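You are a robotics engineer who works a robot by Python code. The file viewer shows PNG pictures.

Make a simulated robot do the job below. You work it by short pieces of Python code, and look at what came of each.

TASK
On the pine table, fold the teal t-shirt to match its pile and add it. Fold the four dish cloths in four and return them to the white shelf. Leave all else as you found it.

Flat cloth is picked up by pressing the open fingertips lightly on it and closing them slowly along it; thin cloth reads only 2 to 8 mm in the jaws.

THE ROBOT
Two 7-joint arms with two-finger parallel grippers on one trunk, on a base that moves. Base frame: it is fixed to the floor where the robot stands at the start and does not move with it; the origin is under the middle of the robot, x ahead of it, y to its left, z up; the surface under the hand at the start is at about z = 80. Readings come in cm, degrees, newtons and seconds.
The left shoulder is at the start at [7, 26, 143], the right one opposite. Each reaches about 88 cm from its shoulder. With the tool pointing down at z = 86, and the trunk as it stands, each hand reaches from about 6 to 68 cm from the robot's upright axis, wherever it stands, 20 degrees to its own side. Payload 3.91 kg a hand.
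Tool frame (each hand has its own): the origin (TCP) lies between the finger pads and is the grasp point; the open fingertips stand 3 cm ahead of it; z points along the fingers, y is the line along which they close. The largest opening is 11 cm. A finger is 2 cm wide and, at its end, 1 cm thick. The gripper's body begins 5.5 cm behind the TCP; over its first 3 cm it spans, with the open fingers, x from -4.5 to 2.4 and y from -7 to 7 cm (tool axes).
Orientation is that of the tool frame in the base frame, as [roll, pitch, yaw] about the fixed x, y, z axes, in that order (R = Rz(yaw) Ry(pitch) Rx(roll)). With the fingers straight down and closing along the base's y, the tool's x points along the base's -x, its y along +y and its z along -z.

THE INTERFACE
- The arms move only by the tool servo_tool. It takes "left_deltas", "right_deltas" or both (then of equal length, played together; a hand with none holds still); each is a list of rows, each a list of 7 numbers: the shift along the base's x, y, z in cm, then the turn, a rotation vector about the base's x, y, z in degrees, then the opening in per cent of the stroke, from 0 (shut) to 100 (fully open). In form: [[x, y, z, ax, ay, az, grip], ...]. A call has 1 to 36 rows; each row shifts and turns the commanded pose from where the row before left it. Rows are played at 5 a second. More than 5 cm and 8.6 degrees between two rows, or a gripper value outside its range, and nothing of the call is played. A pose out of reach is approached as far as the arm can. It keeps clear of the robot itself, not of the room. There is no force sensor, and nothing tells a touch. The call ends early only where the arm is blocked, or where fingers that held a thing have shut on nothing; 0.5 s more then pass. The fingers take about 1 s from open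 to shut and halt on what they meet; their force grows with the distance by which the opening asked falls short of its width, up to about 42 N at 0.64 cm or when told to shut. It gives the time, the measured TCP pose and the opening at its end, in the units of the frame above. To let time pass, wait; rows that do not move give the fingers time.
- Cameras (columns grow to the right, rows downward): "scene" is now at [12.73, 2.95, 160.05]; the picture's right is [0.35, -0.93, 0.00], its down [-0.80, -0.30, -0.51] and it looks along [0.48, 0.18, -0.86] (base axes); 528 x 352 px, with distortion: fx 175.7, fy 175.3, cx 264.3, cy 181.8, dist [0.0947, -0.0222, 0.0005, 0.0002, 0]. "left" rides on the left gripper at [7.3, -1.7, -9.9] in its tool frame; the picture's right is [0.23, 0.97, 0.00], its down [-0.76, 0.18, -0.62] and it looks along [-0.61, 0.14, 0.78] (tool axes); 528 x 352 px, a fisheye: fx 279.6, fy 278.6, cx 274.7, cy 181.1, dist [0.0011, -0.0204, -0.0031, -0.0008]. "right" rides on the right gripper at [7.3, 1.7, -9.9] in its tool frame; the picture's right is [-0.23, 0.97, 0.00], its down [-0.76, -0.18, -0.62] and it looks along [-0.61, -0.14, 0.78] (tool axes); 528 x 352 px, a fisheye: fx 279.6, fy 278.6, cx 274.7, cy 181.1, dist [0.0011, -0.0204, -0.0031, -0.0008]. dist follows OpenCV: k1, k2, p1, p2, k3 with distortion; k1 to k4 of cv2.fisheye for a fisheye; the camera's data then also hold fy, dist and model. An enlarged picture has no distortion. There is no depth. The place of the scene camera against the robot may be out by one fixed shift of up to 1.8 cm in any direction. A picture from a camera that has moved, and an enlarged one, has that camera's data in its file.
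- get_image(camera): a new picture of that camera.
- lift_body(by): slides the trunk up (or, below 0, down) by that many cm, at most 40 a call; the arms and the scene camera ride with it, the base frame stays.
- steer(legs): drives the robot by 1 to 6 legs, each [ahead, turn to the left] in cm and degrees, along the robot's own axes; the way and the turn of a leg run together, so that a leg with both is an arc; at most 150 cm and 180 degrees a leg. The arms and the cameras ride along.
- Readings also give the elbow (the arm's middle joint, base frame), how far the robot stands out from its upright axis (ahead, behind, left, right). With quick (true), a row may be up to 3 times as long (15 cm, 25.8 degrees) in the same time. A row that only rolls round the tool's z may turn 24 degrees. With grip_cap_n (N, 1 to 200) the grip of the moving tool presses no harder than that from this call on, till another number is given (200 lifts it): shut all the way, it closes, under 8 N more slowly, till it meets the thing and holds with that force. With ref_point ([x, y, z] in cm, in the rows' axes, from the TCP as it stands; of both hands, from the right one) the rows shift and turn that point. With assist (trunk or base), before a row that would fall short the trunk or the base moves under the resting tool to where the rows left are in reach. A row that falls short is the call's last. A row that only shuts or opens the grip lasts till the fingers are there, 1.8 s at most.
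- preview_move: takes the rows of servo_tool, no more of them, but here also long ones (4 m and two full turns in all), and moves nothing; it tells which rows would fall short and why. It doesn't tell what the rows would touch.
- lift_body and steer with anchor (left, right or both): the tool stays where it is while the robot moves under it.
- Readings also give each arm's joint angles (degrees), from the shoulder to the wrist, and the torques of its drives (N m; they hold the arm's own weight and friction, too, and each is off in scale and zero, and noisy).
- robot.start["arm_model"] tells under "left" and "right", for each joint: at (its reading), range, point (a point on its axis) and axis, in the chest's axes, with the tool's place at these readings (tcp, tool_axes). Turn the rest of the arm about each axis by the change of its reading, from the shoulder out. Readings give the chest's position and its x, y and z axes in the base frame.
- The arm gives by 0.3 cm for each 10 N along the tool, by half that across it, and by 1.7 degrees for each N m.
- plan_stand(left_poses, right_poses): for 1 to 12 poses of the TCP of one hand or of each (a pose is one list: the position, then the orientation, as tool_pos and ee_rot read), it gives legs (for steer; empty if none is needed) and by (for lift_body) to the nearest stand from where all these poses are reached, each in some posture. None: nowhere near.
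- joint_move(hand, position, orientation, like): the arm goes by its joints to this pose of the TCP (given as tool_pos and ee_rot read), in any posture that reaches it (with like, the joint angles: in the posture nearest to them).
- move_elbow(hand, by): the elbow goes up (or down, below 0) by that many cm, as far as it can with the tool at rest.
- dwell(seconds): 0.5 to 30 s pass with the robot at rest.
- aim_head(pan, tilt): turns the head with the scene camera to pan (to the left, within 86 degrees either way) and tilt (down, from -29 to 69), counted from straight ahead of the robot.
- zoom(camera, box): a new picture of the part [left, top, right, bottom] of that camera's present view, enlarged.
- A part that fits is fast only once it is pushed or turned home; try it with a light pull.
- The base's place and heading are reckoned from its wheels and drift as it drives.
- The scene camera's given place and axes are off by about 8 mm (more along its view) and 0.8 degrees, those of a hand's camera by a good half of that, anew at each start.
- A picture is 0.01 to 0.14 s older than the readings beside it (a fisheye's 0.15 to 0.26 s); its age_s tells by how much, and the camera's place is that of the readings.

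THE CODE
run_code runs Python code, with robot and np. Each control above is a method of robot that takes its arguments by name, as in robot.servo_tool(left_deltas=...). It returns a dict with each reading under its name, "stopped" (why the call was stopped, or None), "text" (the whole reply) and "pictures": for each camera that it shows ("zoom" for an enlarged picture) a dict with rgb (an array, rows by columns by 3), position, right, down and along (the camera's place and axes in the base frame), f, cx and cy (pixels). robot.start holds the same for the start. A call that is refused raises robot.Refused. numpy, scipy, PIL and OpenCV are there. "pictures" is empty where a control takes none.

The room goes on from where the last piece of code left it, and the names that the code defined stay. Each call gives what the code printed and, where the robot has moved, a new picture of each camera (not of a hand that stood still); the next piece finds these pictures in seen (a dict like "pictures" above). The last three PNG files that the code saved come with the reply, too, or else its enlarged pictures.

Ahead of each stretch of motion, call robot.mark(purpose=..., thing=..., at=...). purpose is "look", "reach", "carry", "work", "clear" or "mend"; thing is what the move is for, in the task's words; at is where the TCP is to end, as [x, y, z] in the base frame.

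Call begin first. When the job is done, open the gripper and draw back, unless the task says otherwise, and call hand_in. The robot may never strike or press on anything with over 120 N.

Request:
begin()

```text
The code runs in /workdir/runs/start0.
t: 0.0
left_tool_pos: [54.84, 31.6, 96.36]
left_ee_rot: [180.0, 0.0, -180.0]
left_width: 11.01
left_joint angles: [71.3, 34.7, -97.8, 74.7, -68.1, -9.9, 129.2]
left_joint torques: [22.77, 2.27, 5.0, 0.09, -0.09, 0.23, 0.17]
left_elbow: [38.0, 45.0, 132.1]
right_tool_pos: [52.29, -6.99, 99.0]
right_ee_rot: [180.0, 0.0, 180.0]
right_width: 11.01
right_joint angles: [24.2, -8.3, -24.2, 85.0, 7.8, -110.5, 18.0]
right_joint torques: [18.74, -6.08, -0.12, 4.65, 0.02, -0.08, 0.06]
right_elbow: [24.8, -19.3, 110.2]
trunk travel left (down, up): [-94.0, 0.0]
robot x, y, heading: [0.21, -0.05, 0.0]
stands out: [62.0, 28.0, 52.0, 32.0]
chest position: [0.03, 0.02, 142.99]
chest axes: [[1.0, 0.0, -0.0002], [0.0, 1.0, -0.0001], [0.0002, 0.0001, 1.0]]
head pan, tilt: [20.8, 59.1]
at 0 s; pictures: scene, right, left
```

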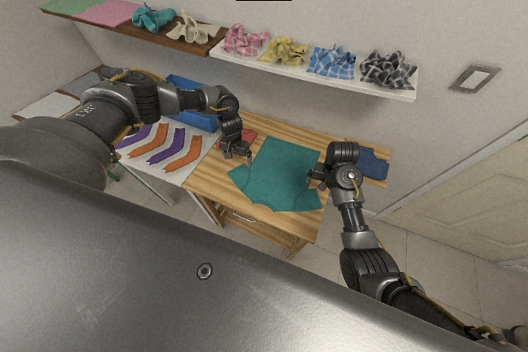

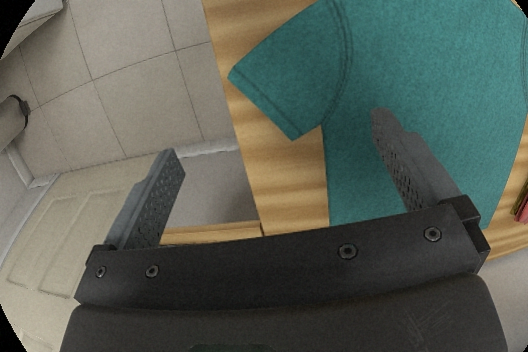

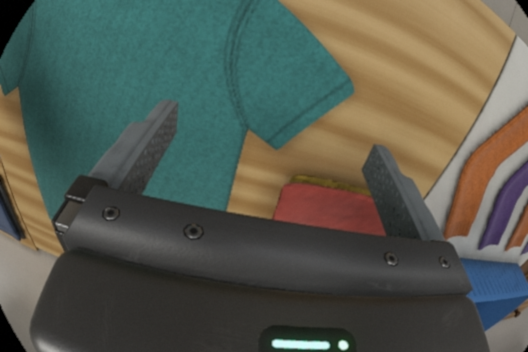

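```python
print(robot.start.keys())
for k,v in robot.start.items():
    if k not in('pictures','text'): print(k,v)
for c,p in robot.start['pictures'].items():
    print(c,{k:v for k,v in p.items() if k!='rgb'})
r=robot.zoom(camera='scene',box=[180,100,400,260])
r=robot.zoom(camera='scene',box=[200,0,430,120])
r=robot.zoom(camera='scene',box=[0,0,264,220])
print({k:v for k,v in r['pictures']['zoom'].items() if k!='rgb'}, r['pictures']['zoom']['rgb'].shape)
```

```text
dict_keys(['stopped', 'text', 't', 'left_tool_pos', 'left_ee_rot', 'left_width', 'left_joint angles', 'left_joint torques', 'left_elbow', 'right_tool_pos', 'right_ee_rot', 'right_width', 'right_joint angles', 'right_joint torques', 'right_elbow', 'trunk travel left (down, up)', 'robot x, y, heading', 'stands out', 'chest position', 'chest axes', 'head pan, tilt', 'pictures', 'arm_model'])
stopped None
t 0.0
left_tool_pos [54.84, 31.6, 96.36]
left_ee_rot [180.0, 0.0, -180.0]
left_width 11.01
left_joint angles [71.3, 34.7, -97.8, 74.7, -68.1, -9.9, 129.2]
left_joint torques [22.77, 2.27, 5.0, 0.09, -0.09, 0.23, 0.17]
left_elbow [38.0, 45.0, 132.1]
right_tool_pos [52.29, -6.99, 99.0]
right_ee_rot [180.0, 0.0, 180.0]
right_width 11.01
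right_joint angles [24.2, -8.3, -24.2, 85.0, 7.8, -110.5, 18.0]
right_joint torques [18.74, -6.08, -0.12, 4.65, 0.02, -0.08, 0.06]
right_elbow [24.8, -19.3, 110.2]
trunk travel left (down, up) [-94.0, 0.0]
robot x, y, heading [0.21, -0.05, 0.0]
stands out [62.0, 28.0, 52.0, 32.0]
chest position [0.03, 0.02, 142.99]
chest axes [[1.0, 0.0, -0.0002], [0.0, 1.0, -0.0001], [0.0002, 0.0001, 1.0]]
head pan, tilt [20.8, 59.1]
arm_model {'left': {'at': [71.35, 34.67, -97.83, 74.71, -68.09, -9.88, 129.21], 'range': [[-66.0, 170.0], [-23.0, 147.0], [-147.0, 147.0], [2.0, 144.0], [-84.0, 84.0], [-115.0, 115.0], [-172.0, 172.0]], 'point': [[6.97, 18.76, 0.01], [6.97, 25.99, 0.01], [15.82, 32.45, -2.97], [37.98, 45.0, -10.89], [55.66, 32.61, -19.96], [54.82, 31.58, -27.6], [54.81, 31.57, -33.1]], 'axis': [[0.0, -1.0, -0.0001], [0.3197, -0.0001, 0.9475], [-0.7793, -0.5689, 0.2628], [-0.3901, 0.1122, -0.9139], [-0.6223, -0.7636, 0.1719], [-0.7752, 0.6318, 0.0002], [0.0004, 0.0002, 1.0]], 'slides': [False, False, False, False, False, False, False], 'tcp': [54.81, 31.57, -46.6], 'tool_axes': [[-1.0, -0.0005, 0.0004], [-0.0005, 1.0, -0.0002], [-0.0004, -0.0002, -1.0]]}, 'right': {'at': [24.15, -8.34, -24.18, 84.96, 7.79, -110.45, 18.05], 'range': [[-66.0, 170.0], [-23.0, 147.0], [-147.0, 147.0], [2.0, 144.0], [-84.0, 84.0], [-115.0, 115.0], [-172.0, 172.0]], 'point': [[6.97, -18.8, 0.01], [6.97, -26.04, 0.0], [11.57, -24.39, -10.24], [24.81, -19.29, -32.83], [45.34, -9.28, -27.69], [52.25, -7.04, -24.97], [52.25, -7.03, -30.47]], 'axis': [[0.0, -1.0, -0.0001], [-0.9124, 0.0001, -0.4094], [0.405, 0.1452, -0.9027], [0.4279, -0.9026, 0.0468], [0.3325, 0.109, -0.9368], [0.31, -0.9507, -0.0006], [0.0003, 0.0007, -1.0]], 'slides': [False, False, False, False, False, False, False], 'tcp': [52.25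, -7.02, -43.97], 'tool_axes': [[-1.0, -0.0002, -0.0003], [-0.0002, 1.0, 0.0007], [0.0003, 0.0007, -1.0]]}}
scene {'position': array([ 12.73,   2.95, 160.05]), 'right': array([ 3.550e-01, -9.349e-01,  1.000e-04]), 'down': array([-0.8021, -0.3046, -0.5137]), 'along': array([ 0.4803,  0.1823, -0.8579]), 'f': 175.7, 'cx': 264.3, 'cy': 181.8, 'fy': 175.3, 'dist': array([ 0.0947, -0.0222,  0.0005,  0.0002,  0.    ]), 'model': 'radial', 'age_s': 0.017}
right {'position': array([ 44.93,  -5.24, 108.83]), 'right': array([ 2.257e-01,  9.742e-01, -6.000e-04]), 'down': array([ 0.7615, -0.176 ,  0.6239]), 'along': array([ 0.6076, -0.1412, -0.7816]), 'f': 279.6, 'cx': 274.7, 'cy': 181.1, 'fy': 278.6, 'dist': array([ 0.0011, -0.0204, -0.0031, -0.0008]), 'model': 'fisheye', 'age_s': 0.205}
left {'position': array([ 47.54,  29.91, 106.27]), 'right': array([-0.2291,  0.9734, -0.0015]), 'down': array([0.7613, 0.1802, 0.6228]), 'along': array([ 0.6065,  0.1415, -0.7824]), 'f': 279.6, 'cx': 274.7, 'cy': 181.1, 'fy': 278.6, 'dist': array([ 0.0011, -0.0204, -0.0031, -0.0008]), 'model': 'fisheye', 'age_s': 0.209}
{'position': array([ 12.73,   2.95, 160.05]), 'right': array([ 3.550e-01, -9.349e-01,  1.000e-04]), 'down': array([-0.8021, -0.3046, -0.5137]), 'along': array([ 0.4803,  0.1823, -0.8579]), 'f': 298.4, 'cx': 431.4, 'cy': 289.3, 'age_s': 0.017} (354, 528, 3)
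at 0 s; pictures: 002_zoom.png, 003_zoom.png, 004_zoom.png
```

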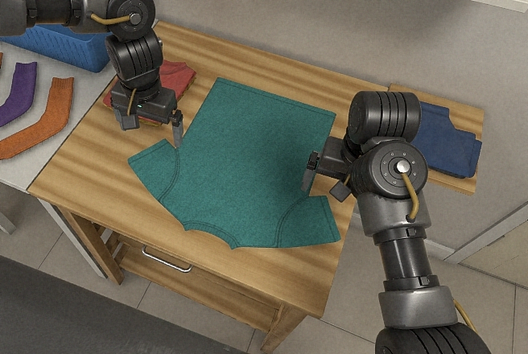

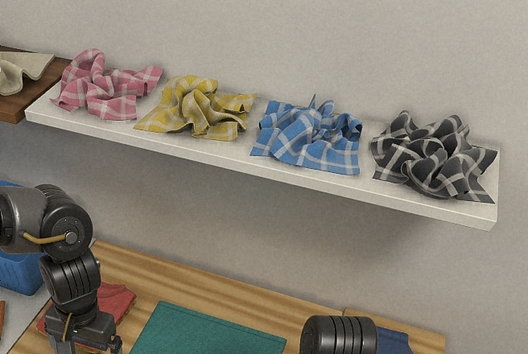

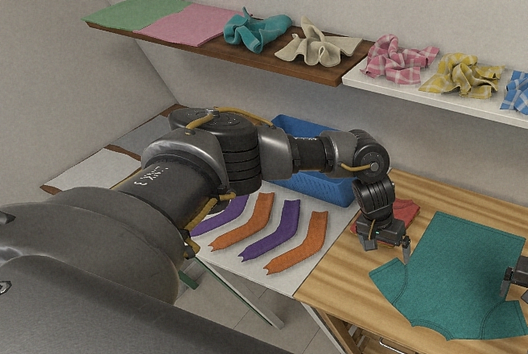

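```python
r=robot.zoom(camera='scene',box=[210,115,280,165])
r=robot.zoom(camera='scene',box=[335,130,410,190])
r=robot.zoom(camera='left',box=[220,120,440,270])
```

```text
at 0 s; pictures: 005_zoom.png, 006_zoom.png, 007_zoom.png
```

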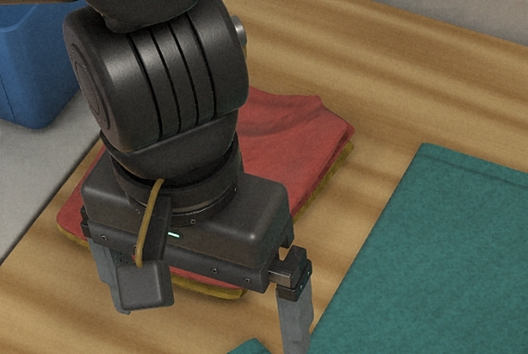

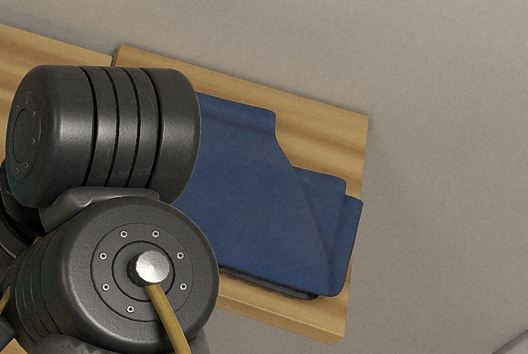

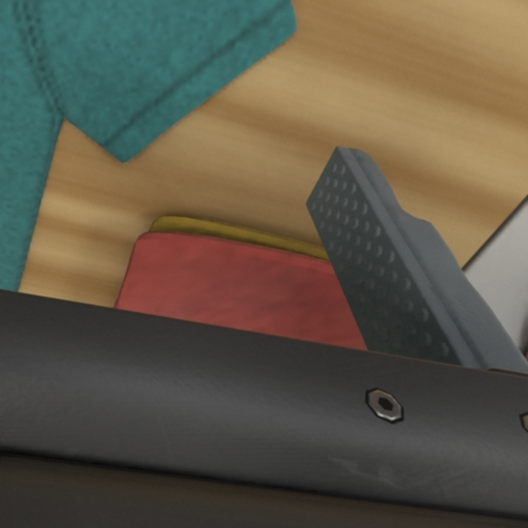

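```python
r=robot.zoom(camera='scene',box=[215,10,315,78])
r=robot.zoom(camera='scene',box=[305,30,425,110])
r=robot.zoom(camera='scene',box=[215,125,345,220])
```

```text
at 0 s; pictures: 008_zoom.png, 009_zoom.png, 010_zoom.png
```

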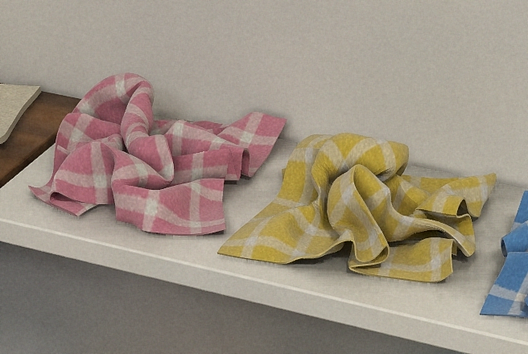

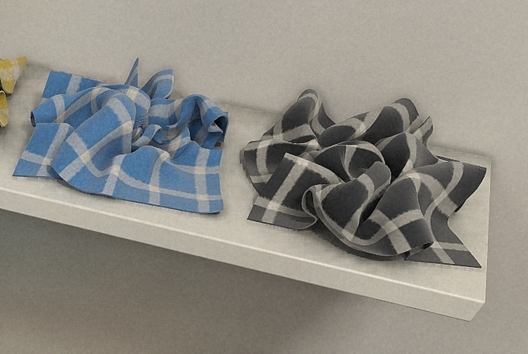

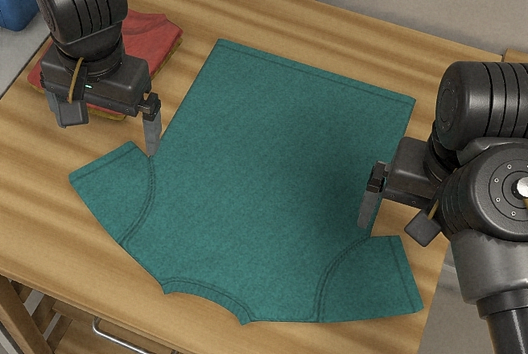

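```python
import cv2, numpy as np
from PIL import Image, ImageDraw
from scipy.spatial.transform import Rotation as Rot
np.set_printoptions(precision=2,suppress=True,linewidth=160)
def axes(c):
    R=np.array([c['right'],c['down'],c['along']],float); U,S,Vt=np.linalg.svd(R); return U@Vt
def proj(c,P):
    P=np.asarray(P,float); sh=P.shape[:-1]; P=P.reshape(-1,3)
    q=(P-np.asarray(c['position']))@axes(c).T
    fy=c.get('fy',c['f']); m=c.get('model')
    if m=='fisheye':
        r=np.hypot(q[:,0],q[:,1])+1e-12; th=np.arctan2(r,q[:,2]); k=c['dist']
        td=th*(1+k[0]*th**2+k[1]*th**4+k[2]*th**6+k[3]*th**8)
        x=q[:,0]/r*td; y=q[:,1]/r*td; bad=th>1.3
    else:
        z=np.maximum(q[:,2],1e-6); x=q[:,0]/z; y=q[:,1]/z; bad=q[:,2]<=0
        if m is not None and 'dist' in c:
            k1,k2,p1,p2,k3=c['dist']; r2=x*x+y*y; bad|=r2>3.6
            d=1+k1*r2+k2*r2**2+k3*r2**3
            x,y=x*d+2*p1*x*y+p2*(r2+2*x*x), y*d+p1*(r2+2*y*y)+2*p2*x*y
    uv=np.stack([c['f']*x+c['cx'],fy*y+c['cy']],-1); uv[bad]=-1000
    return uv.reshape(*sh,2)
def ray(c,uv):
    uv=np.asarray(uv,float).reshape(-1,2); fy=c.get('fy',c['f']); m=c.get('model')
    x=(uv[:,0]-c['cx'])/c['f']; y=(uv[:,1]-c['cy'])/fy
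    if m=='fisheye':
        td=np.hypot(x,y)+1e-12; th=td.copy(); k=c['dist']
        for i in range(20): th=td/(1+k[0]*th**2+k[1]*th**4+k[2]*th**6+k[3]*th**8)
        d=np.stack([x/td*np.sin(th),y/td*np.sin(th),np.cos(th)],-1)
    else:
        if m is not None and 'dist' in c:
            k1,k2,p1,p2,k3=c['dist']; xd,yd=x.copy(),y.copy()
            for i in range(30):
                r2=x*x+y*y; dd=1+k1*r2+k2*r2**2+k3*r2**3
                x,y=(xd-(2*p1*x*y+p2*(r2+2*x*x)))/dd,(yd-(p1*(r2+2*y*y)+2*p2*x*y))/dd
        d=np.stack([x,y,np.ones_like(x)],-1); d/=np.linalg.norm(d,axis=1)[:,None]
    return d@axes(c)
def onz(c,uv,z):
    d=ray(c,uv); p=np.asarray(c['position']); t=(z-p[2])/d[:,2]; return p+d*t[:,None]
def tri(obs):
    A=np.zeros((3,3)); b=np.zeros(3); L=[]
    for c,uv in obs:
        d=ray(c,uv)[0]; M=np.eye(3)-np.outer(d,d); A+=M; b+=M@c['position']; L.append((M,c['position']))
    X=np.linalg.solve(A,b); return X,[round(float(np.linalg.norm(M@(X-p))),2) for M,p in L]
def ortho(cs,z,xr,yr,s=10,grid=5,name=None,pts=None):
    if isinstance(cs,dict): cs=[cs]
    xs=xr[1]-np.arange(int((xr[1]-xr[0])*s))/s; ys=yr[1]-np.arange(int((yr[1]-yr[0])*s))/s
    X,Y=np.meshgrid(xs,ys,indexing='ij'); P=np.stack([X,Y,np.full_like(X,z)],-1)
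    out=np.zeros(X.shape+(3,),np.uint8)
    for c in cs:
        uv=proj(c,P).astype(np.float32); h,w=c['rgb'].shape[:2]
        im=cv2.remap(np.ascontiguousarray(c['rgb']),uv[...,0],uv[...,1],cv2.INTER_CUBIC,borderMode=cv2.BORDER_REPLICATE)
        ok=(uv[...,0]>=0)&(uv[...,0]<=w-1)&(uv[...,1]>=0)&(uv[...,1]<=h-1); out[ok]=im[ok]
    if name:
        I=Image.fromarray(out).convert('RGBA'); O=Image.new('RGBA',I.size,(0,0,0,0)); D=ImageDraw.Draw(O)
        if grid:
            for x in np.arange(np.ceil(xr[0]/grid)*grid,xr[1],grid):
                v=(xr[1]-x)*s; D.line([(0,v),(I.size[0],v)],fill=(255,255,255,70)); D.text((2,v),'%g'%x,fill=(255,255,0,255))
            for y in np.arange(np.ceil(yr[0]/grid)*grid,yr[1],grid):
                u=(yr[1]-y)*s; D.line([(u,0),(u,I.size[1])],fill=(255,255,255,70)); D.text((u+1,2),'%g'%y,fill=(255,255,0,255))
        if pts is not None:
            for p in pts:
                u=(yr[1]-p[1])*s; v=(xr[1]-p[0])*s; D.ellipse([u-3,v-3,u+3,v+3],outline=(255,0,255,255))
        Image.alpha_composite(I,O).convert('RGB').save(name)
    return out
def Z(cam,box): return robot.zoom(camera=cam,box=[int(round(b)) for b in box])['pictures']['zoom']
S0=robot.start['pictures']
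zs=[Z('scene',b) for b in ([170,95,410,265],[215,125,345,220],[200,110,290,175],[320,130,410,195])]
ortho([S0['scene']]+zs,80,(30,105),(-50,60),s=9,name='o1.png')
ortho(S0['left'],80,(35,95),(-15,60),s=9,name='o2.png')
ortho(S0['right'],80,(35,95),(-35,40),s=9,name='o3.png')
```

```text
at 0 s; pictures: o1.png, o2.png, o3.png
```

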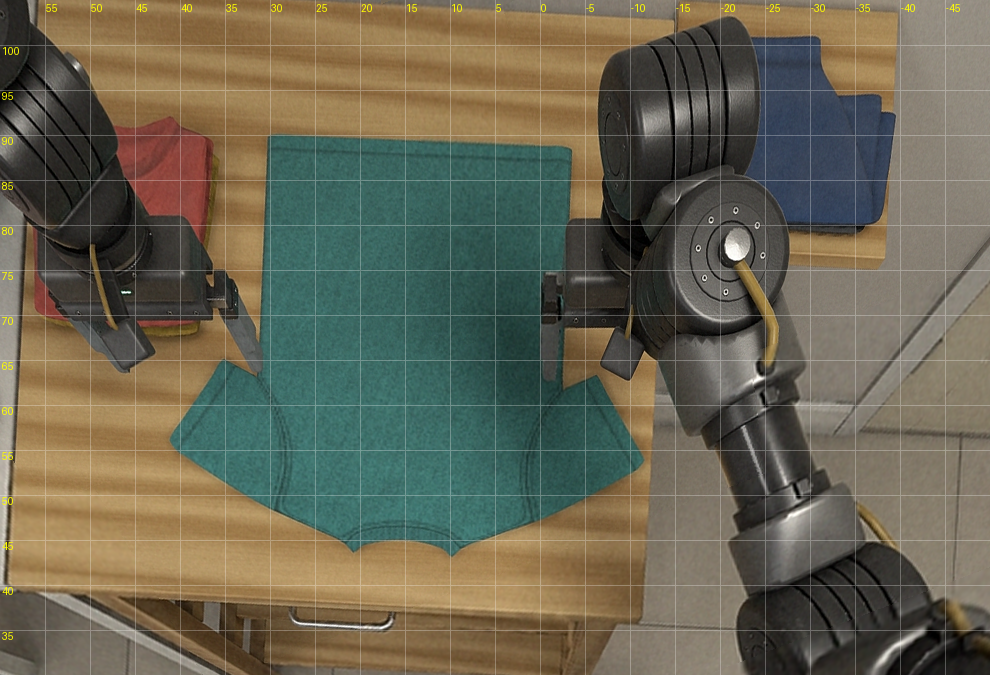

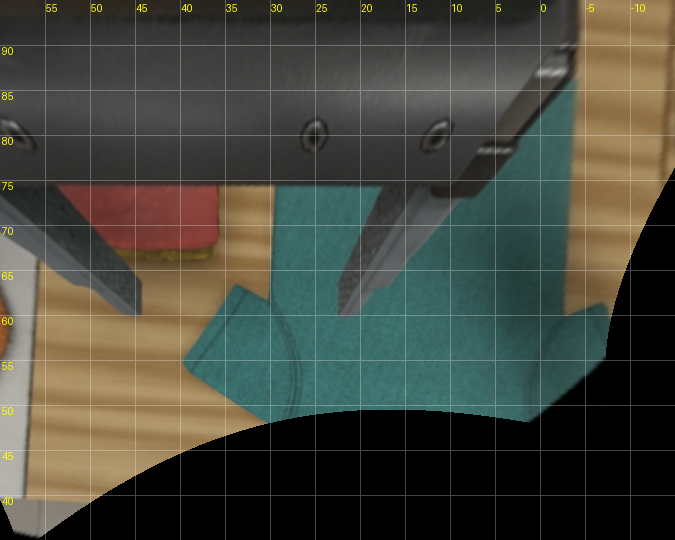

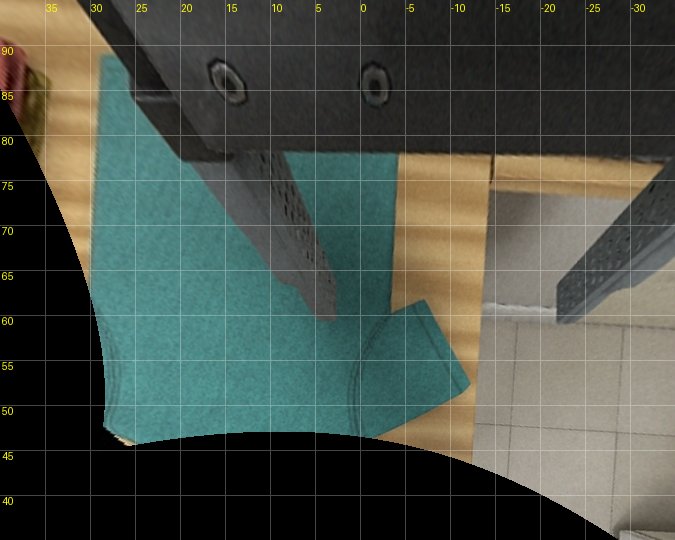

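```python
sc=S0['scene']
zsh=Z('scene',[200,0,430,120])
# shelf corners in that enlargement
for z in (105,110,115,120,125):
    print(z,onz(zsh,[[24,111],[497,222],[499,150],[57,80]],z).round(1).tolist())
zl=Z('left',[200,0,400,200]); zr=Z('right',[200,0,400,200]); zsc=Z('scene',[215,125,345,220])
```

```text
105 [[117.6, 78.7, 105.0], [111.5, -35.6, 105.0], [141.3, -37.0, 105.0], [136.6, 78.9, 105.0]]
110 [[108.1, 71.8, 110.0], [102.5, -32.1, 110.0], [129.7, -33.3, 110.0], [125.3, 72.0, 110.0]]
115 [[98.5, 65.0, 115.0], [93.5, -28.6, 115.0], [118.0, -29.7, 115.0], [114.1, 65.1, 115.0]]
120 [[89.0, 58.1, 120.0], [84.6, -25.1, 120.0], [106.3, -26.1, 120.0], [102.8, 58.2, 120.0]]
125 [[79.5, 51.2, 125.0], [75.6, -21.6, 125.0], [94.6, -22.5, 125.0], [91.6, 51.3, 125.0]]
at 0 s; pictures: 016_zoom.png, 017_zoom.png, 018_zoom.png
```

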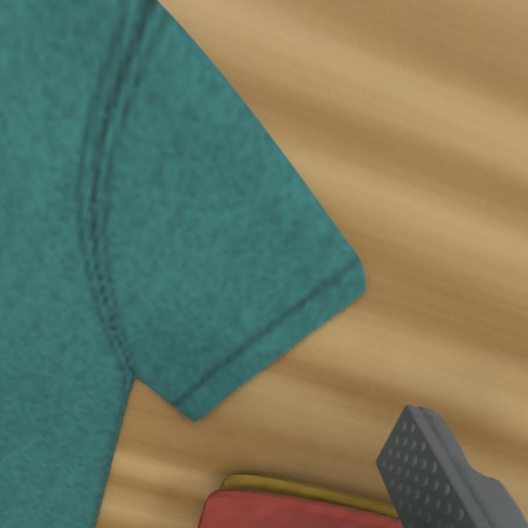

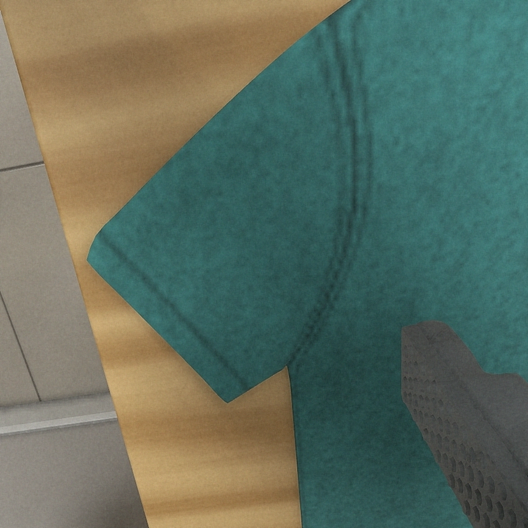

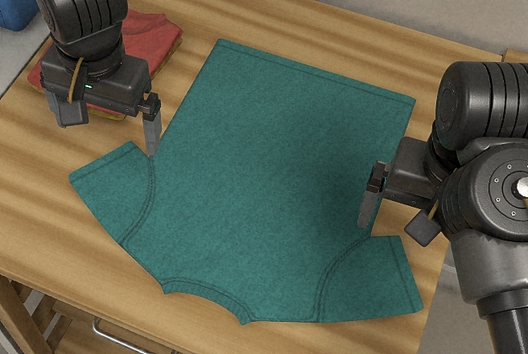

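```python
zl2=Z('left',[0,50,70,120])
print(onz(zl,[[366,290],[194,421],[133,377]],80.2))
print(onz(zr,[[87,259],[227,403],[288,367]],80.2))
print(onz(zsc,[[68,177],[132,141],[423,310],[400,237],[370,237],[218,39],[415,99],[165,294],[244,325]],80.2))
zr2=Z('right',[440,150,528,280])
for nm in('left','right'):
    im=Image.fromarray(S0[nm]['rgb']).resize((1584,1056),Image.BICUBIC); im.save(nm+'3.png')
Image.fromarray(zl2['rgb']).save('zl2.png')
```

```text
[[54.85 39.81 80.2 ]
 [63.44 33.83 80.2 ]
 [61.62 30.24 80.2 ]]
[[ 52.42 -12.1   80.2 ]
 [ 61.8   -7.    80.2 ]
 [ 60.33  -3.34  80.2 ]]
[[ 55.67  40.98  80.2 ]
 [ 64.96  34.94  80.2 ]
 [ 53.41 -11.53  80.2 ]
 [ 63.01  -6.43  80.2 ]
 [ 61.54  -2.56  80.2 ]
 [ 89.53  30.19  80.2 ]
 [ 88.3   -3.34  80.2 ]
 [ 43.61  20.62  80.2 ]
 [ 43.23   9.5   80.2 ]]
at 0 s; pictures: left3.png, right3.png, zl2.png
```

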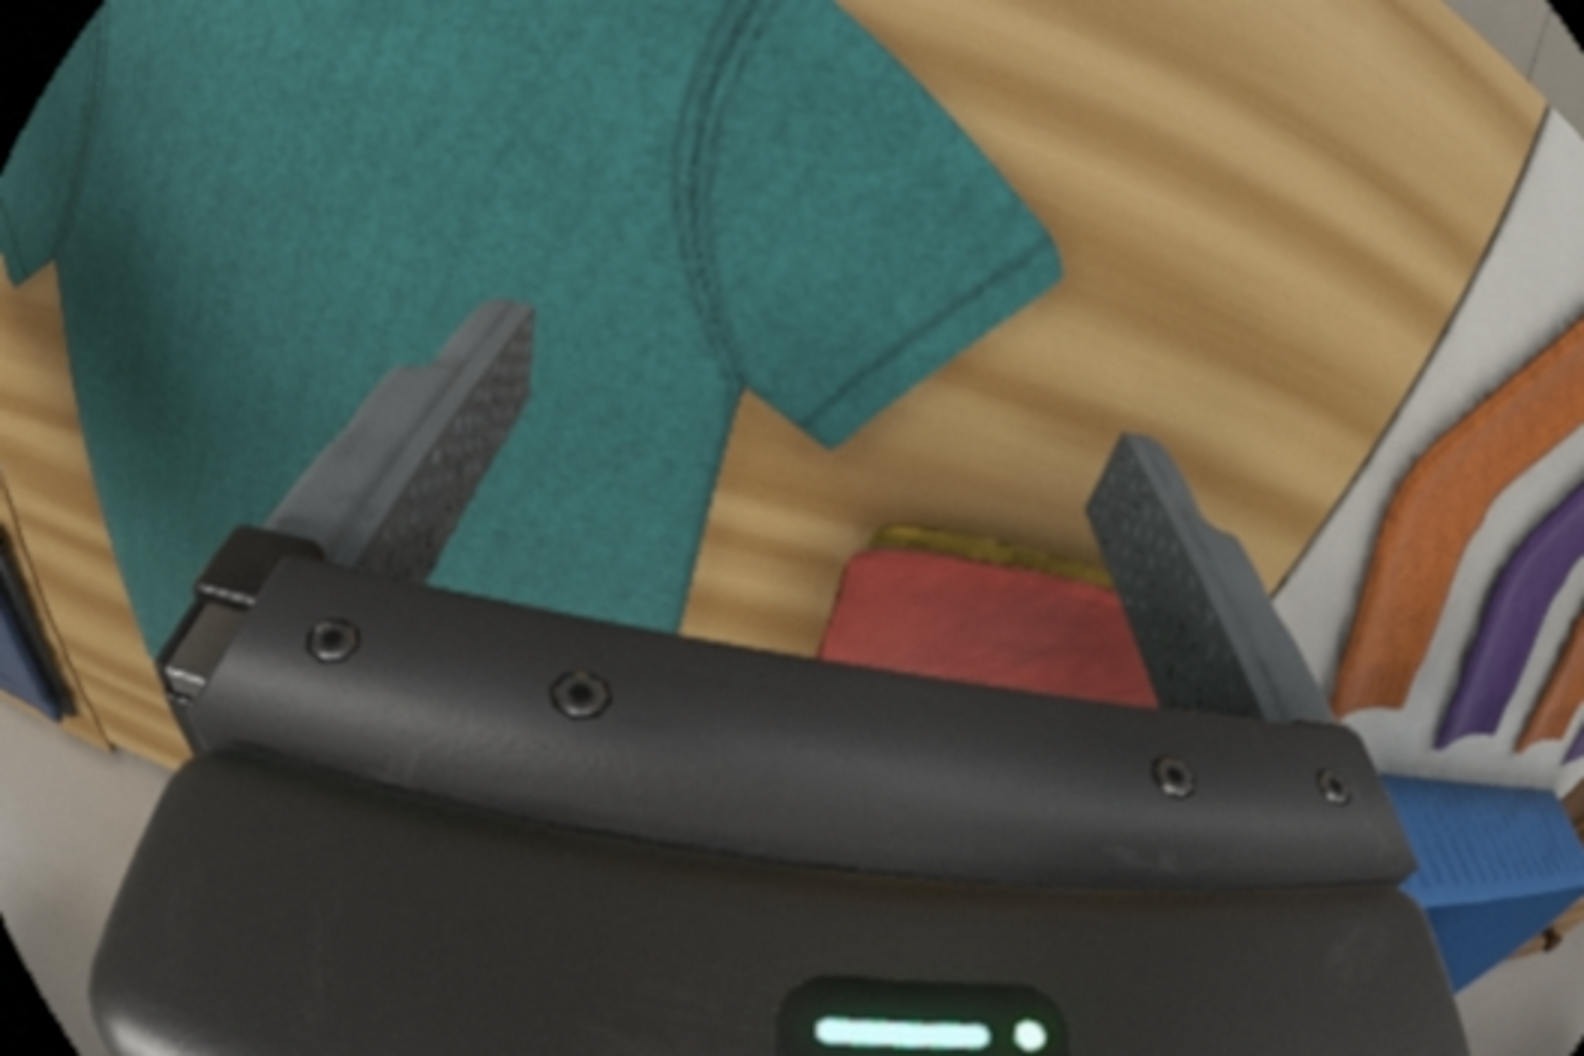

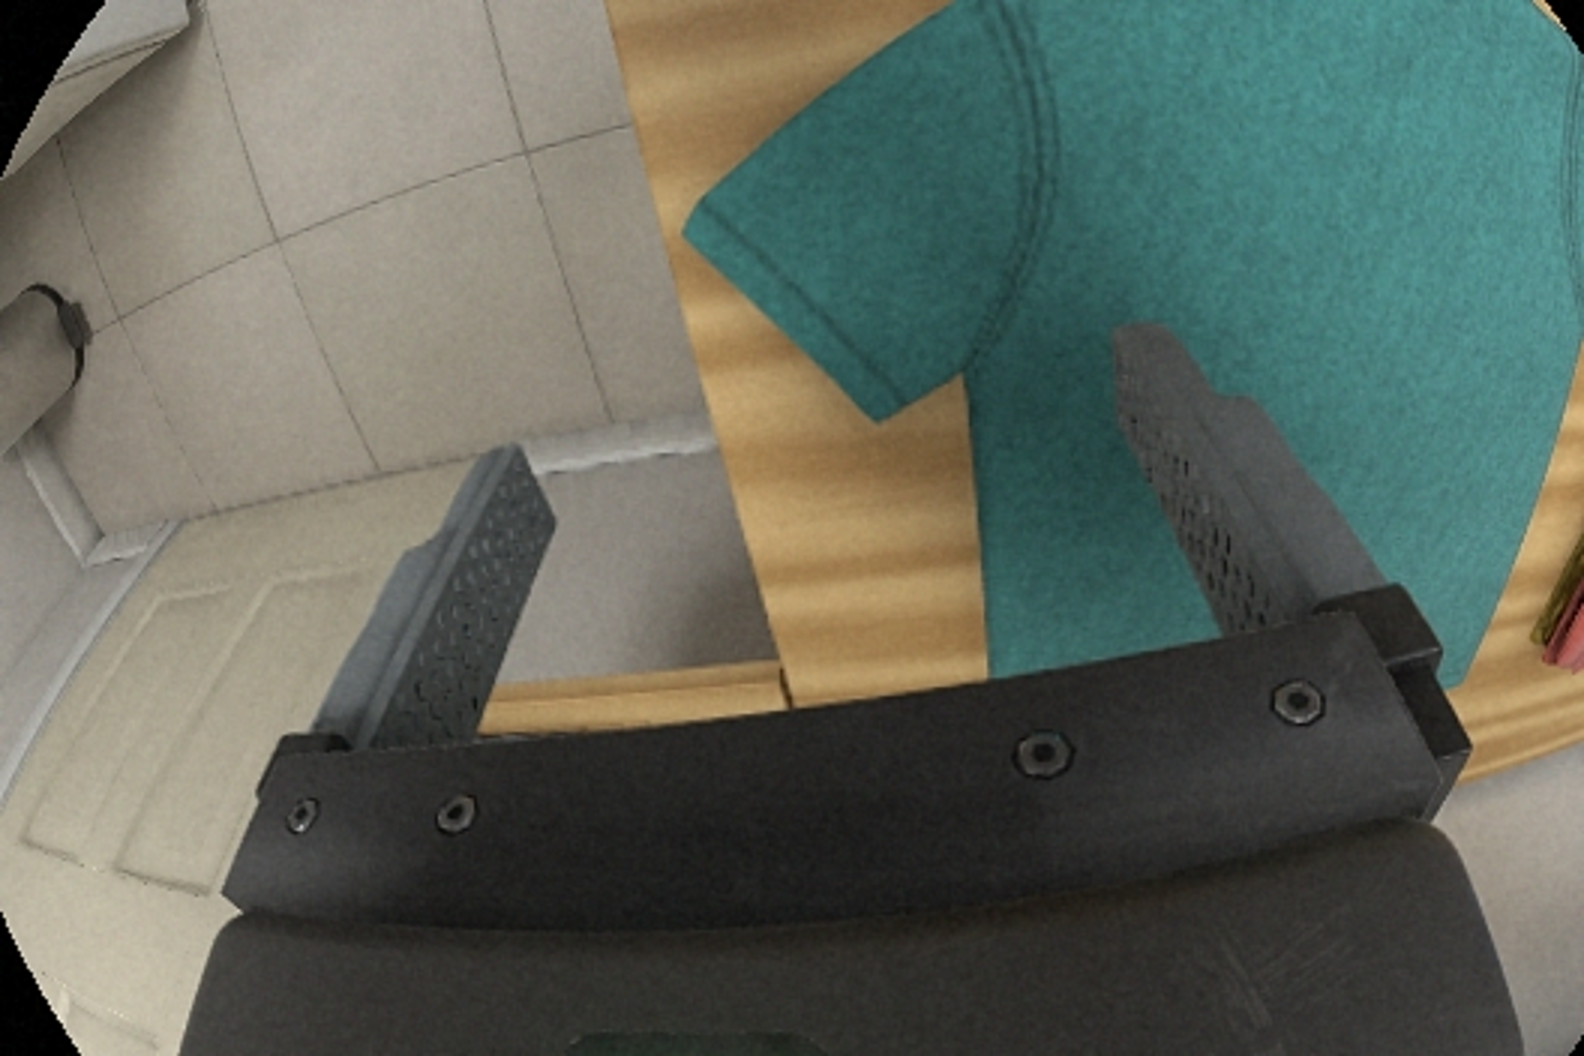

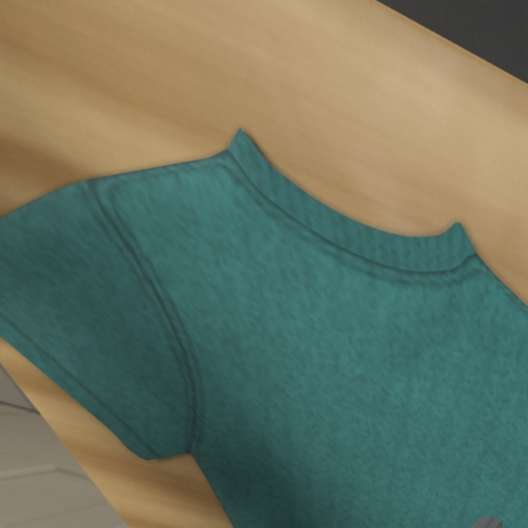

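```python
u3=lambda p:(np.array(p)+0.5)/3-0.5
print(tri([(S0['left'],u3((57,262))),(S0['right'],u3((963,372)))]))
print(tri([(S0['left'],u3((17,287))),(S0['right'],u3((878,423)))]))
print(tri([(S0['left'],u3((742,387))),(S0['right'],u3((1582,345)))]))
print(tri([(zl2,(190,452)),(zr,(288,367))]))
print(onz(zl2,[[241,127],[459,222],[190,452]],80.2))
AM=robot.start['arm_model']
def fk(h,q,full=False):
    m=AM[h]; R=np.eye(3); t=np.zeros(3); pts=[]; axs=[]
    for i in range(7):
        a=np.array(m['axis'][i]); a=a/np.linalg.norm(a); p=np.array(m['point'][i])
        pts.append(R@p+t); axs.append(R@a)
        Ri=Rot.from_rotvec(a*np.radians(q[i]-m['at'][i])).as_matrix()
        t=R@(p-Ri@p)+t; R=R@Ri
    T=R@np.array(m['tcp'])+t; Rt=R@np.array(m['tool_axes']).T
    return (T,Rt,np.array(pts),np.array(axs)) if full else (T,Rt)
def jac(h,q):
    T,Rt,p,a=fk(h,q,True); return np.vstack([np.cross(a,T-p).T,a.T]),T,Rt
def ik(h,P,R,q0,chest,it=120):
    q=np.array(q0,float); rg=np.array(AM[h]['range']); P=np.array(P)-chest
    for i in range(it):
        J,T,Rt=jac(h,q); e=np.r_[P-T,30*Rot.from_matrix(R@Rt.T).as_rotvec()]; J[3:]*=30
        if np.linalg.norm(e)<0.02: break
        act=np.ones(7,bool)
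        for k in range(3):
            Ja=J*act; dq=np.degrees(Ja.T@np.linalg.solve(Ja@Ja.T+4*np.eye(6),e))
            hit=((q<=rg[:,0]+2)&(dq<0))|((q>=rg[:,1]-2)&(dq>0))
            if not hit.any(): break
            act&=~hit
        dq*=min(1,10/max(1e-9,abs(dq).max())); q=np.clip(q+dq,rg[:,0]+2,rg[:,1]-2)
    return q,np.linalg.norm(e)
RD=np.diag([-1.,1,-1])
def ori(yaw=0,tilt=0,az=0):
    """fingers down, closing along y, turned by yaw about z; fingers then lean by tilt toward azimuth az"""
    ax=np.array([np.sin(np.radians(az)),-np.cos(np.radians(az)),0])
    return Rot.from_rotvec(ax*np.radians(tilt)).as_matrix()@Rot.from_euler('z',yaw,degrees=True).as_matrix()@RD
print(ori(0,30,0)[:,2])
for h in('left','right'): print(fk(h,[0]*7,True))
for cz in (143,133,123,113):
  for tilt in (0,15,30,45):
    out=[]
    for y in (26,0,-15):
        q=robot.start['left_joint angles']; best=None
        for x in range(50,105,2):
            R=ori(0,tilt,0); tip=np.array([x,y,80.]); q,e=ik('left',tip-3*R[:,2],R,q,np.array([0,0,cz]))
            if e<0.1: best=x
            elif best: break
        out.append(best)
    print(cz,tilt,out)
```

```text
(array([60.46, -3.31, 79.38]), [0.1, 0.1])
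(array([61.73, -7.01, 79.78]), [0.16, 0.16])
(array([62.53, 30.13, 79.88]), [0.72, 0.72])
(array([60.37, -3.3 , 79.63]), [0.24, 0.24])
[[42.03  9.73 80.2 ]
 [42.59 20.13 80.2 ]
 [59.83 -2.44 80.2 ]]
[ 0.5   0.   -0.87]
(array([  6.99,  26.  , -87.8 ]), array([[-1.,  0.,  0.],
       [ 0.,  1.,  0.],
       [-0.,  0., -1.]]), array([[  6.97,  18.76,   0.01],
       [  6.97,  25.99,   0.01],
       [  6.98,  25.99, -11.34],
       [ 10.07,  25.99, -37.83],
       [  6.98,  25.99, -61.05],
       [  6.97,  26.  , -68.8 ],
       [  6.98,  26.  , -74.3 ]]), array([[ 0., -1., -0.],
       [ 1., -0.,  0.],
       [-0., -0.,  1.],
       [-0., -1., -0.],
       [ 1., -0.,  0.],
       [-0., -1., -0.],
       [-0., -0.,  1.]]))
(array([  6.99, -26.02, -87.8 ]), array([[-1., -0.,  0.],
       [-0.,  1.,  0.],
       [-0.,  0., -1.]]), array([[  6.97, -18.8 ,   0.01],
       [  6.97, -26.04,   0.  ],
       [  6.97, -26.04, -11.35],
       [ 10.08, -26.04, -37.84],
       [  6.99, -26.02, -61.05],
       [  6.99, -26.03, -68.8 ],
       [  7.  , -26.03, -74.3 ]]), array([[ 0., -1., -0.],
       [-1.,  0., -0.],
       [ 0.,  0., -1.],
       [-0., -1., -0.],
       [-1., -0., -0.],
       [ 0., -1., -0.],
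       [ 0.,  0., -1.]]))
143 0 [60, 52, None]
143 15 [66, 60, None]
143 30 [70, 64, None]
143 45 [72, 64, None]
133 0 [66, 58, None]
133 15 [72, 64, 50]
133 30 [76, 72, 58]
133 45 [80, 74, 60]
123 0 [68, 62, None]
123 15 [76, 68, None]
123 30 [82, 76, 62]
123 45 [84, 80, 68]
113 0 [70, 64, None]
113 15 [78, 72, None]
113 30 [84, 80, None]
113 45 [88, 84, 70]
at 0 s; pictures: none, as the robot has not moved
```

```python
za=Z('scene',[175,175,335,275]); zb=Z('right',[0,0,260,180]); zc=Z('scene',[90,60,250,230])
p=robot.preview_move(left_deltas=[[10,0,-10,0,0,0,100]]); print(p['text'])
print(robot.plan_stand(left_poses=[[83,27,82.5,180,25,180],[83,16,82.5,180,25,180]],right_poses=[[53,36,82.7,180,0,180],[83,-2,82.5,180,25,180]])['text'])
print(Rot.from_matrix(ori(0,25,0)).as_euler('xyz',degrees=True))
```

```text
left hand would fall short: row 1 (row 1: joint 3 at its end (1 is at the shoulder); short by 1.6 cm and 0.0 degrees; another posture of the arm reaches the last pose; with assist the robot looks for a place from which the rows are in reach)
legs: None
by: None
[180.  25. 180.]
at 0 s; pictures: scene, 021_zoom.png, 022_zoom.png, 023_zoom.png
```

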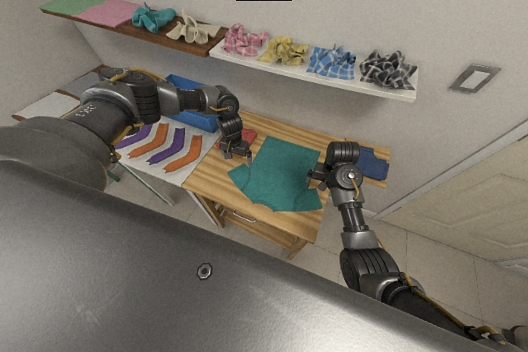

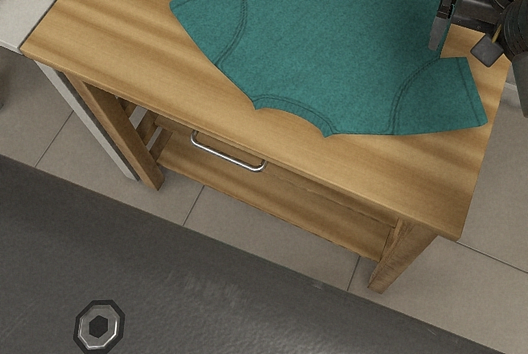

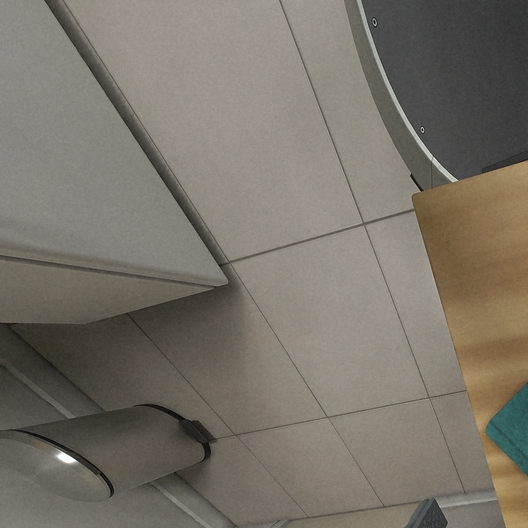

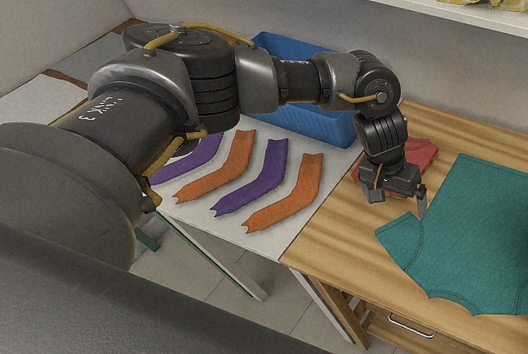

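```python
print(onz(za,[[157,191],[165,180],[368,288],[382,294],[137,181]],0))
print(onz(za,[[21,52],[458,238]],79.7))
for z in (10,15,20,25): print(z,onz(za,[[158,165],[380,259]],z).tolist())
for z in (65,70,74): print(z,onz(za,[[192,141],[262,171]],z).tolist())
for z in (10,20,30):
    P=onz(zb,[[355,0],[375,70],[410,140],[455,180]],z); print(z,P.round(1).tolist(),np.hypot(P[:,0],P[:,1]))
print(onz(zc,[[262,300]],0))
ortho(zb,0,(-30,70),(-110,10),s=6,grid=10,name='o1.png')
```

```text
[[ 42.8   54.25   0.  ]
 [ 46.3   53.61   0.  ]
 [ 39.72  -6.76   0.  ]
 [ 39.63 -10.45   0.  ]
 [ 43.32  60.68   0.  ]]
[[ 39.77  58.68  79.7 ]
 [ 36.32 -11.19  79.7 ]]
10 [[47.12357314375511, 53.99062613180805, 10.0], [45.277291653180384, -6.951479907065251, 10.0]]
15 [[45.97750272910149, 52.289838856506215, 15.0], [44.192743447476275, -6.621540556613225, 15.0]]
20 [[44.831432314447866, 50.58905158120438, 20.0], [43.108195241772165, -6.291601206161203, 20.0]]
25 [[43.68536189979425, 48.888264305902545, 25.0], [42.023647036068056, -5.961661855709177, 25.0]]
65 [[40.298710323603515, 31.847878073428745, 65.0], [39.691964576418755, 18.78474314314952, 65.0]]
70 [[38.848488844192495, 30.32773719634149, 70.0], [38.27366028518158, 17.951774014104306, 70.0]]
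74 [[37.68831166066367, 29.111624494671684, 74.0], [37.13901685219184, 17.285398710868133, 74.0]]
10 [[-10.3, -26.2, 10.0], [-3.4, -26.7, 10.0], [5.7, -23.9, 10.0], [13.1, -16.1, 10.0]] [28.18 26.88 24.54 20.77]
20 [[-4.7, -24.1, 20.0], [1.5, -24.5, 20.0], [9.6, -22.0, 20.0], [16.3, -15.0, 20.0]] [24.56 24.55 24.01 22.18]
30 [[0.9, -22.0, 30.0], [6.4, -22.3, 30.0], [13.6, -20.1, 30.0], [19.5, -13.9, 30.0]] [22.   23.23 24.28 23.98]
[[ 46.68 110.11   0.  ]]
at 0 s; pictures: o1.png
```

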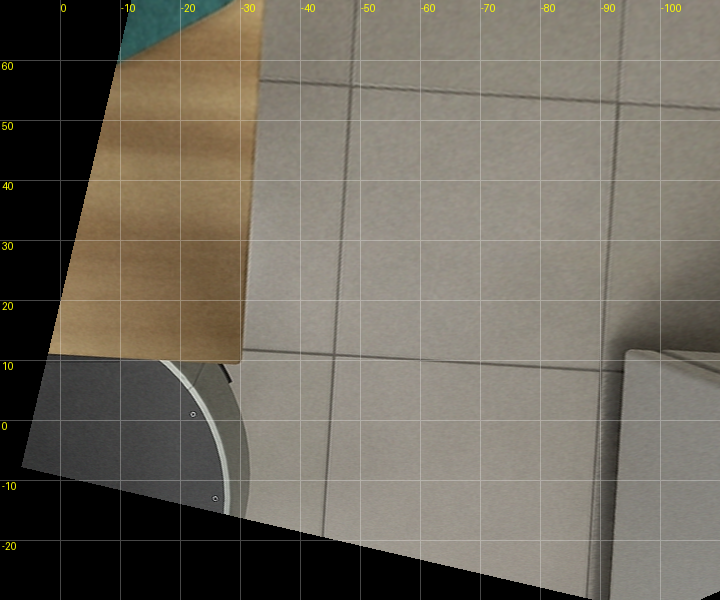

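```python
from scipy.spatial.transform import Slerp
from scipy.interpolate import PchipInterpolator
ST=dict(robot.start)
def upd(r):
    for k,v in r.items():
        if k not in('pictures','text'): ST[k]=v
    return r
def pose(h): return np.array(ST[h+'_tool_pos'],float),Rot.from_euler('xyz',ST[h+'_ee_rot'],degrees=True).as_matrix()
def tip(h):
    p,R=pose(h); return p+3*R[:,2]
CMD={h:[*pose(h),11.0] for h in('left','right')}
def sync(hs=('left','right')):
    for h in hs: CMD[h][0],CMD[h][1]=pose(h)
def path(h,wps,ns):
    """wps: list of (tip xyz, R, opening cm); ns: rows per stretch. Smooth curve through the points."""
    p0,R0,g0=CMD[h]; T=[p0+3*R0[:,2]]; Rs=[R0]; G=[g0]
    for w in wps:
        T.append(T[-1] if w[0] is None else np.array(w[0],float)); Rs.append(Rs[-1] if w[1] is None else w[1]); G.append(G[-1] if w[2] is None else w[2])
    t=np.r_[0,np.cumsum(ns)]; tt=np.arange(1,t[-1]+1)
    P=PchipInterpolator(t,np.array(T))(tt); RR=Slerp(t,Rot.from_matrix(Rs))(tt).as_matrix(); GG=np.interp(tt,t,G)
    return [(P[i]-3*RR[i][:,2],RR[i],GG[i]) for i in range(len(tt))]
def rows(h,seq):
    p,R,_=CMD[h]; out=[]
    for P,Q,g in seq:
        out.append([*map(float,P-p),*map(float,Rot.from_matrix(Q@R.T).as_rotvec(degrees=True)),float(np.clip(g/11*100,0,100))]); p,R=P,Q
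    return out
def show():
    for h in('left','right'):
        p,R=pose(h)
        print(h,'tip',tip(h),'dev',p-CMD[h][0],'rotdev %.1f'%np.degrees(Rot.from_matrix(R@CMD[h][1].T).magnitude()),'w',ST[h+'_width'],'elbow',ST[h+'_elbow'],'\n    q',ST[h+'_joint angles'],'tau',ST[h+'_joint torques'])
    print('t',ST['t'],'base',ST['robot x, y, heading'],'chest',ST['chest position'],'stopped',ST['stopped'])
def mv(L=None,R=None,ns=None,dry=False,quiet=False,**kw):
    seqs={h:path(h,w,ns) for h,w in(('left',L),('right',R)) if w is not None}
    a={h+'_deltas':rows(h,s) for h,s in seqs.items()}
    mx=max(np.linalg.norm(np.array(v)[:,:3],axis=1).max() for v in a.values()); ma=max(np.linalg.norm(np.array(v)[:,3:6],axis=1).max() for v in a.values())
    pv=robot.preview_move(**a)['text']
    if dry: print('rows',sum(ns),'max step %.1f cm %.1f deg'%(mx,ma),pv); return seqs
    if 'fall short' in pv and 'would fall short' in pv and not kw.pop('force',False): raise RuntimeError(pv)
    r=upd(robot.servo_tool(**a,**kw))
    for h,s in seqs.items(): CMD[h]=list(s[-1])
    if r['stopped']: print('STOPPED',r['stopped'],r['text']); sync(list(seqs))
    if not quiet: show()
    return r
def pic(c): return robot.get_image(camera=c)['pictures'][c]
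I=Image.fromarray(S0['scene']['rgb']).resize((1056,704),Image.BICUBIC); D=ImageDraw.Draw(I)
for P in [(31,68,95),(40,70,95),(25,60,95),(50,60,95),(20,75,95),(10,60,130)]:
    u=proj(S0['scene'],P)*2; D.ellipse([u[0]-4,u[1]-4,u[0]+4,u[1]+4],outline='red'); D.text(tuple(u+5),str(P),fill='yellow')
I.save('o1.png')
mv(L=[((53,15,97),ori(0),8)],ns=[6],dry=True);
```

```text
rows 6 max step 2.8 cm 0.0 deg every row is in reach
at 0 s; pictures: scene, o1.png
```

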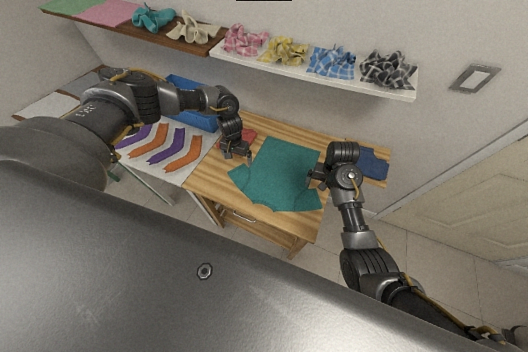

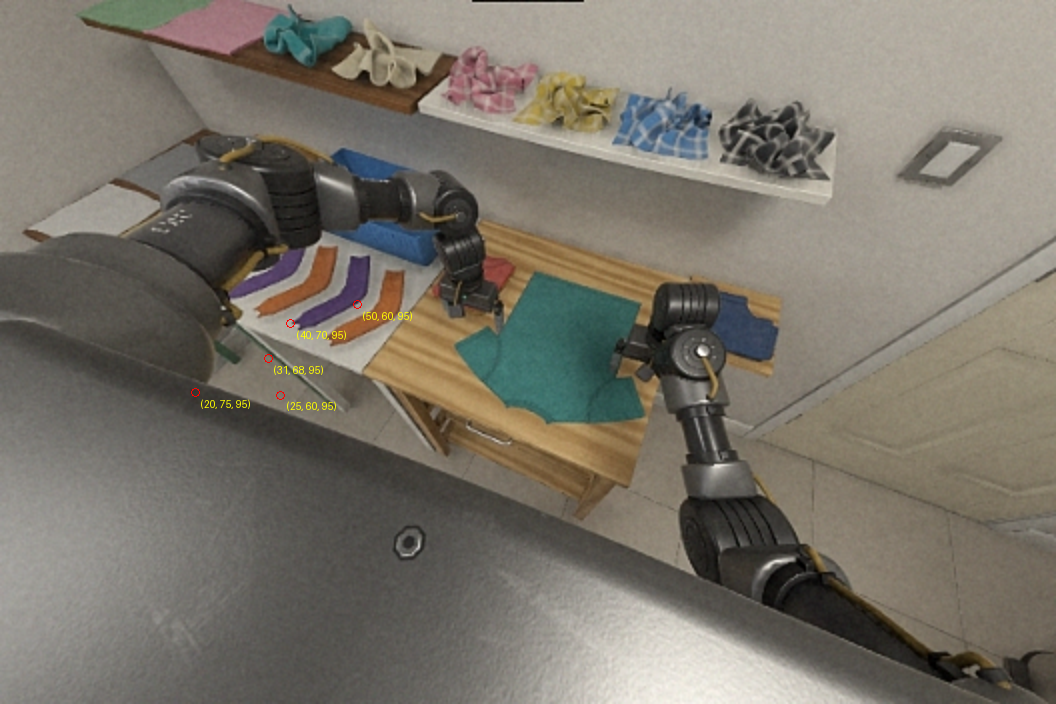

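```python
robot.mark(purpose='reach',thing='teal t-shirt',at=[53,15,100])
mv(L=[((53,15,97),ori(0),8)],ns=[6])
S1={c:pic(c) for c in('scene','left')}
robot.mark(purpose='reach',thing='teal t-shirt',at=[30,66,100])
upd(robot.steer(legs=[[0,55]])); sync()
S2={c:pic(c) for c in('scene','left','right')}
show()
u=proj(S2['scene'],[79,46,82]); print(u)
zp2=Z('scene',[u[0]-40,u[1]-28,u[0]+40,u[1]+28])
```

```text
left tip [52.97 14.99 96.99] dev [-0.04 -0.02 -0.01] rotdev 0.2 w 8.03 elbow [42.6, 34.9, 133.0] 
    q [75.1, 18.2, -98.2, 81.7, -75.2, -12.3, 153.0] tau [24.22, 0.26, 5.45, 1.02, -0.04, 0.3, 0.08]
right tip [52.31 -7.03 95.98] dev [ 0.02 -0.04 -0.02] rotdev 0.0 w 11.01 elbow [24.9, -19.3, 110.1] 
    q [24.2, -8.4, -24.2, 85.0, 7.8, -110.5, 18.1] tau [18.78, -6.46, 0.41, 4.23, 0.03, -0.02, -0.04]
t 1.8 base [0.21, -0.05, 0.0] chest [0.02, -0.05, 142.93] stopped None
left tip [18.22 51.93 97.  ] dev [0. 0. 0.] rotdev 0.0 w 8.03 elbow [-4.1, 54.9, 133.0] 
    q [75.1, 18.2, -98.0, 81.7, -75.2, -12.3, 152.9] tau [23.06, -0.03, 5.56, -0.14, -0.12, 0.19, 0.19]
right tip [35.81 38.74 95.99] dev [0. 0. 0.] rotdev 0.0 w 11.01 elbow [30.1, 9.3, 110.1] 
    q [24.2, -8.3, -24.2, 85.1, 7.8, -110.6, 18.1] tau [18.45, -6.29, 0.15, 4.53, 0.05, -0.01, -0.03]
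t 4.7 base [-0.12, -0.38, 54.7] chest [0.08, -0.01, 142.93] stopped None
[388.59 174.35]
at 5 s; pictures: scene, right, left, 037_zoom.png
```

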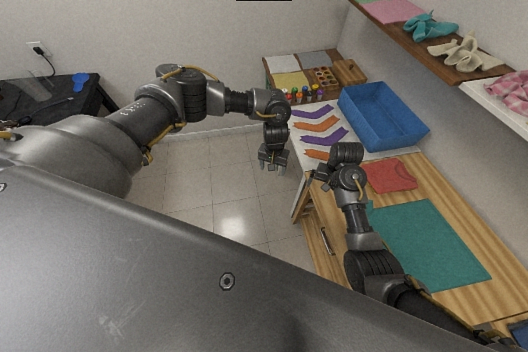

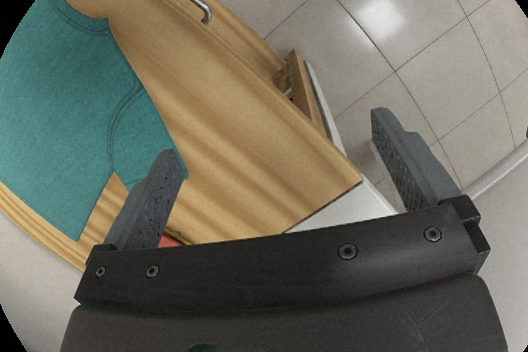

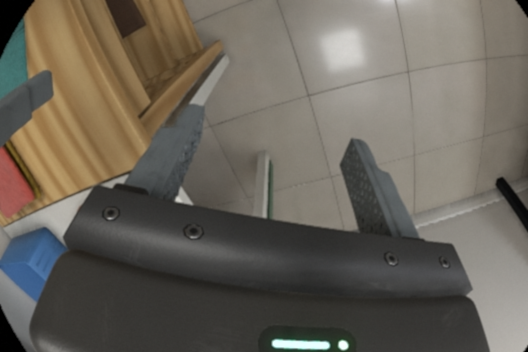

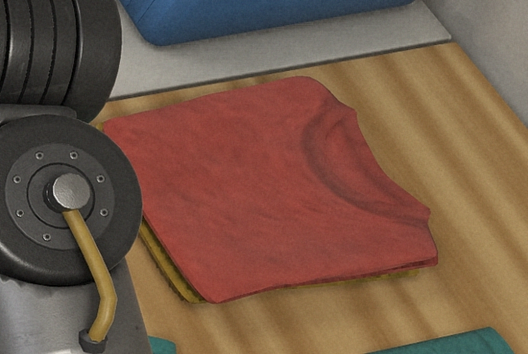

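```python
robot.mark(purpose='reach',thing='teal t-shirt',at=[64,27,100])
upd(robot.steer(legs=[[18.5,0]])); sync()
S3={c:pic(c) for c in('scene','left','right')}
u=proj(S3['scene'],[79,46,82]); zp3=Z('scene',[u[0]-40,u[1]-28,u[0]+40,u[1]+28])
print(ST['robot x, y, heading'],ST['stopped'])
upd(robot.steer(legs=[[0,-57.3]])); sync(); show()
S4={c:pic(c) for c in('scene','left','right')}
ortho(zp2,82,(62,96),(28,62),s=16,name='o1.png'); ortho(zp3,82,(62,96),(28,62),s=16,name='o2.png')
Image.fromarray(zp3['rgb']).save('o3.png')
```

```text
[10.4, 15.15, 55.0] None
left tip [64.45 26.86 97.02] dev [0. 0. 0.] rotdev 0.0 w 8.03 elbow [55.3, 47.4, 133.0] 
    q [75.1, 18.2, -98.0, 81.7, -75.3, -12.3, 153.0] tau [23.41, 0.54, 5.36, 0.47, -0.04, 0.23, 0.04]
right tip [62.4   5.01 95.99] dev [0. 0. 0.] rotdev 0.0 w 11.01 elbow [34.2, -5.5, 110.1] 
    q [24.2, -8.4, -24.2, 85.0, 7.8, -110.5, 18.1] tau [20.05, -5.98, -0.11, 4.52, 0.08, -0.01, -0.04]
t 9.9 base [10.34, 15.07, -3.5] chest [10.68, 15.3, 142.93] stopped None
at 10 s; pictures: scene, right, left, o1.png, o2.png, o3.png
```

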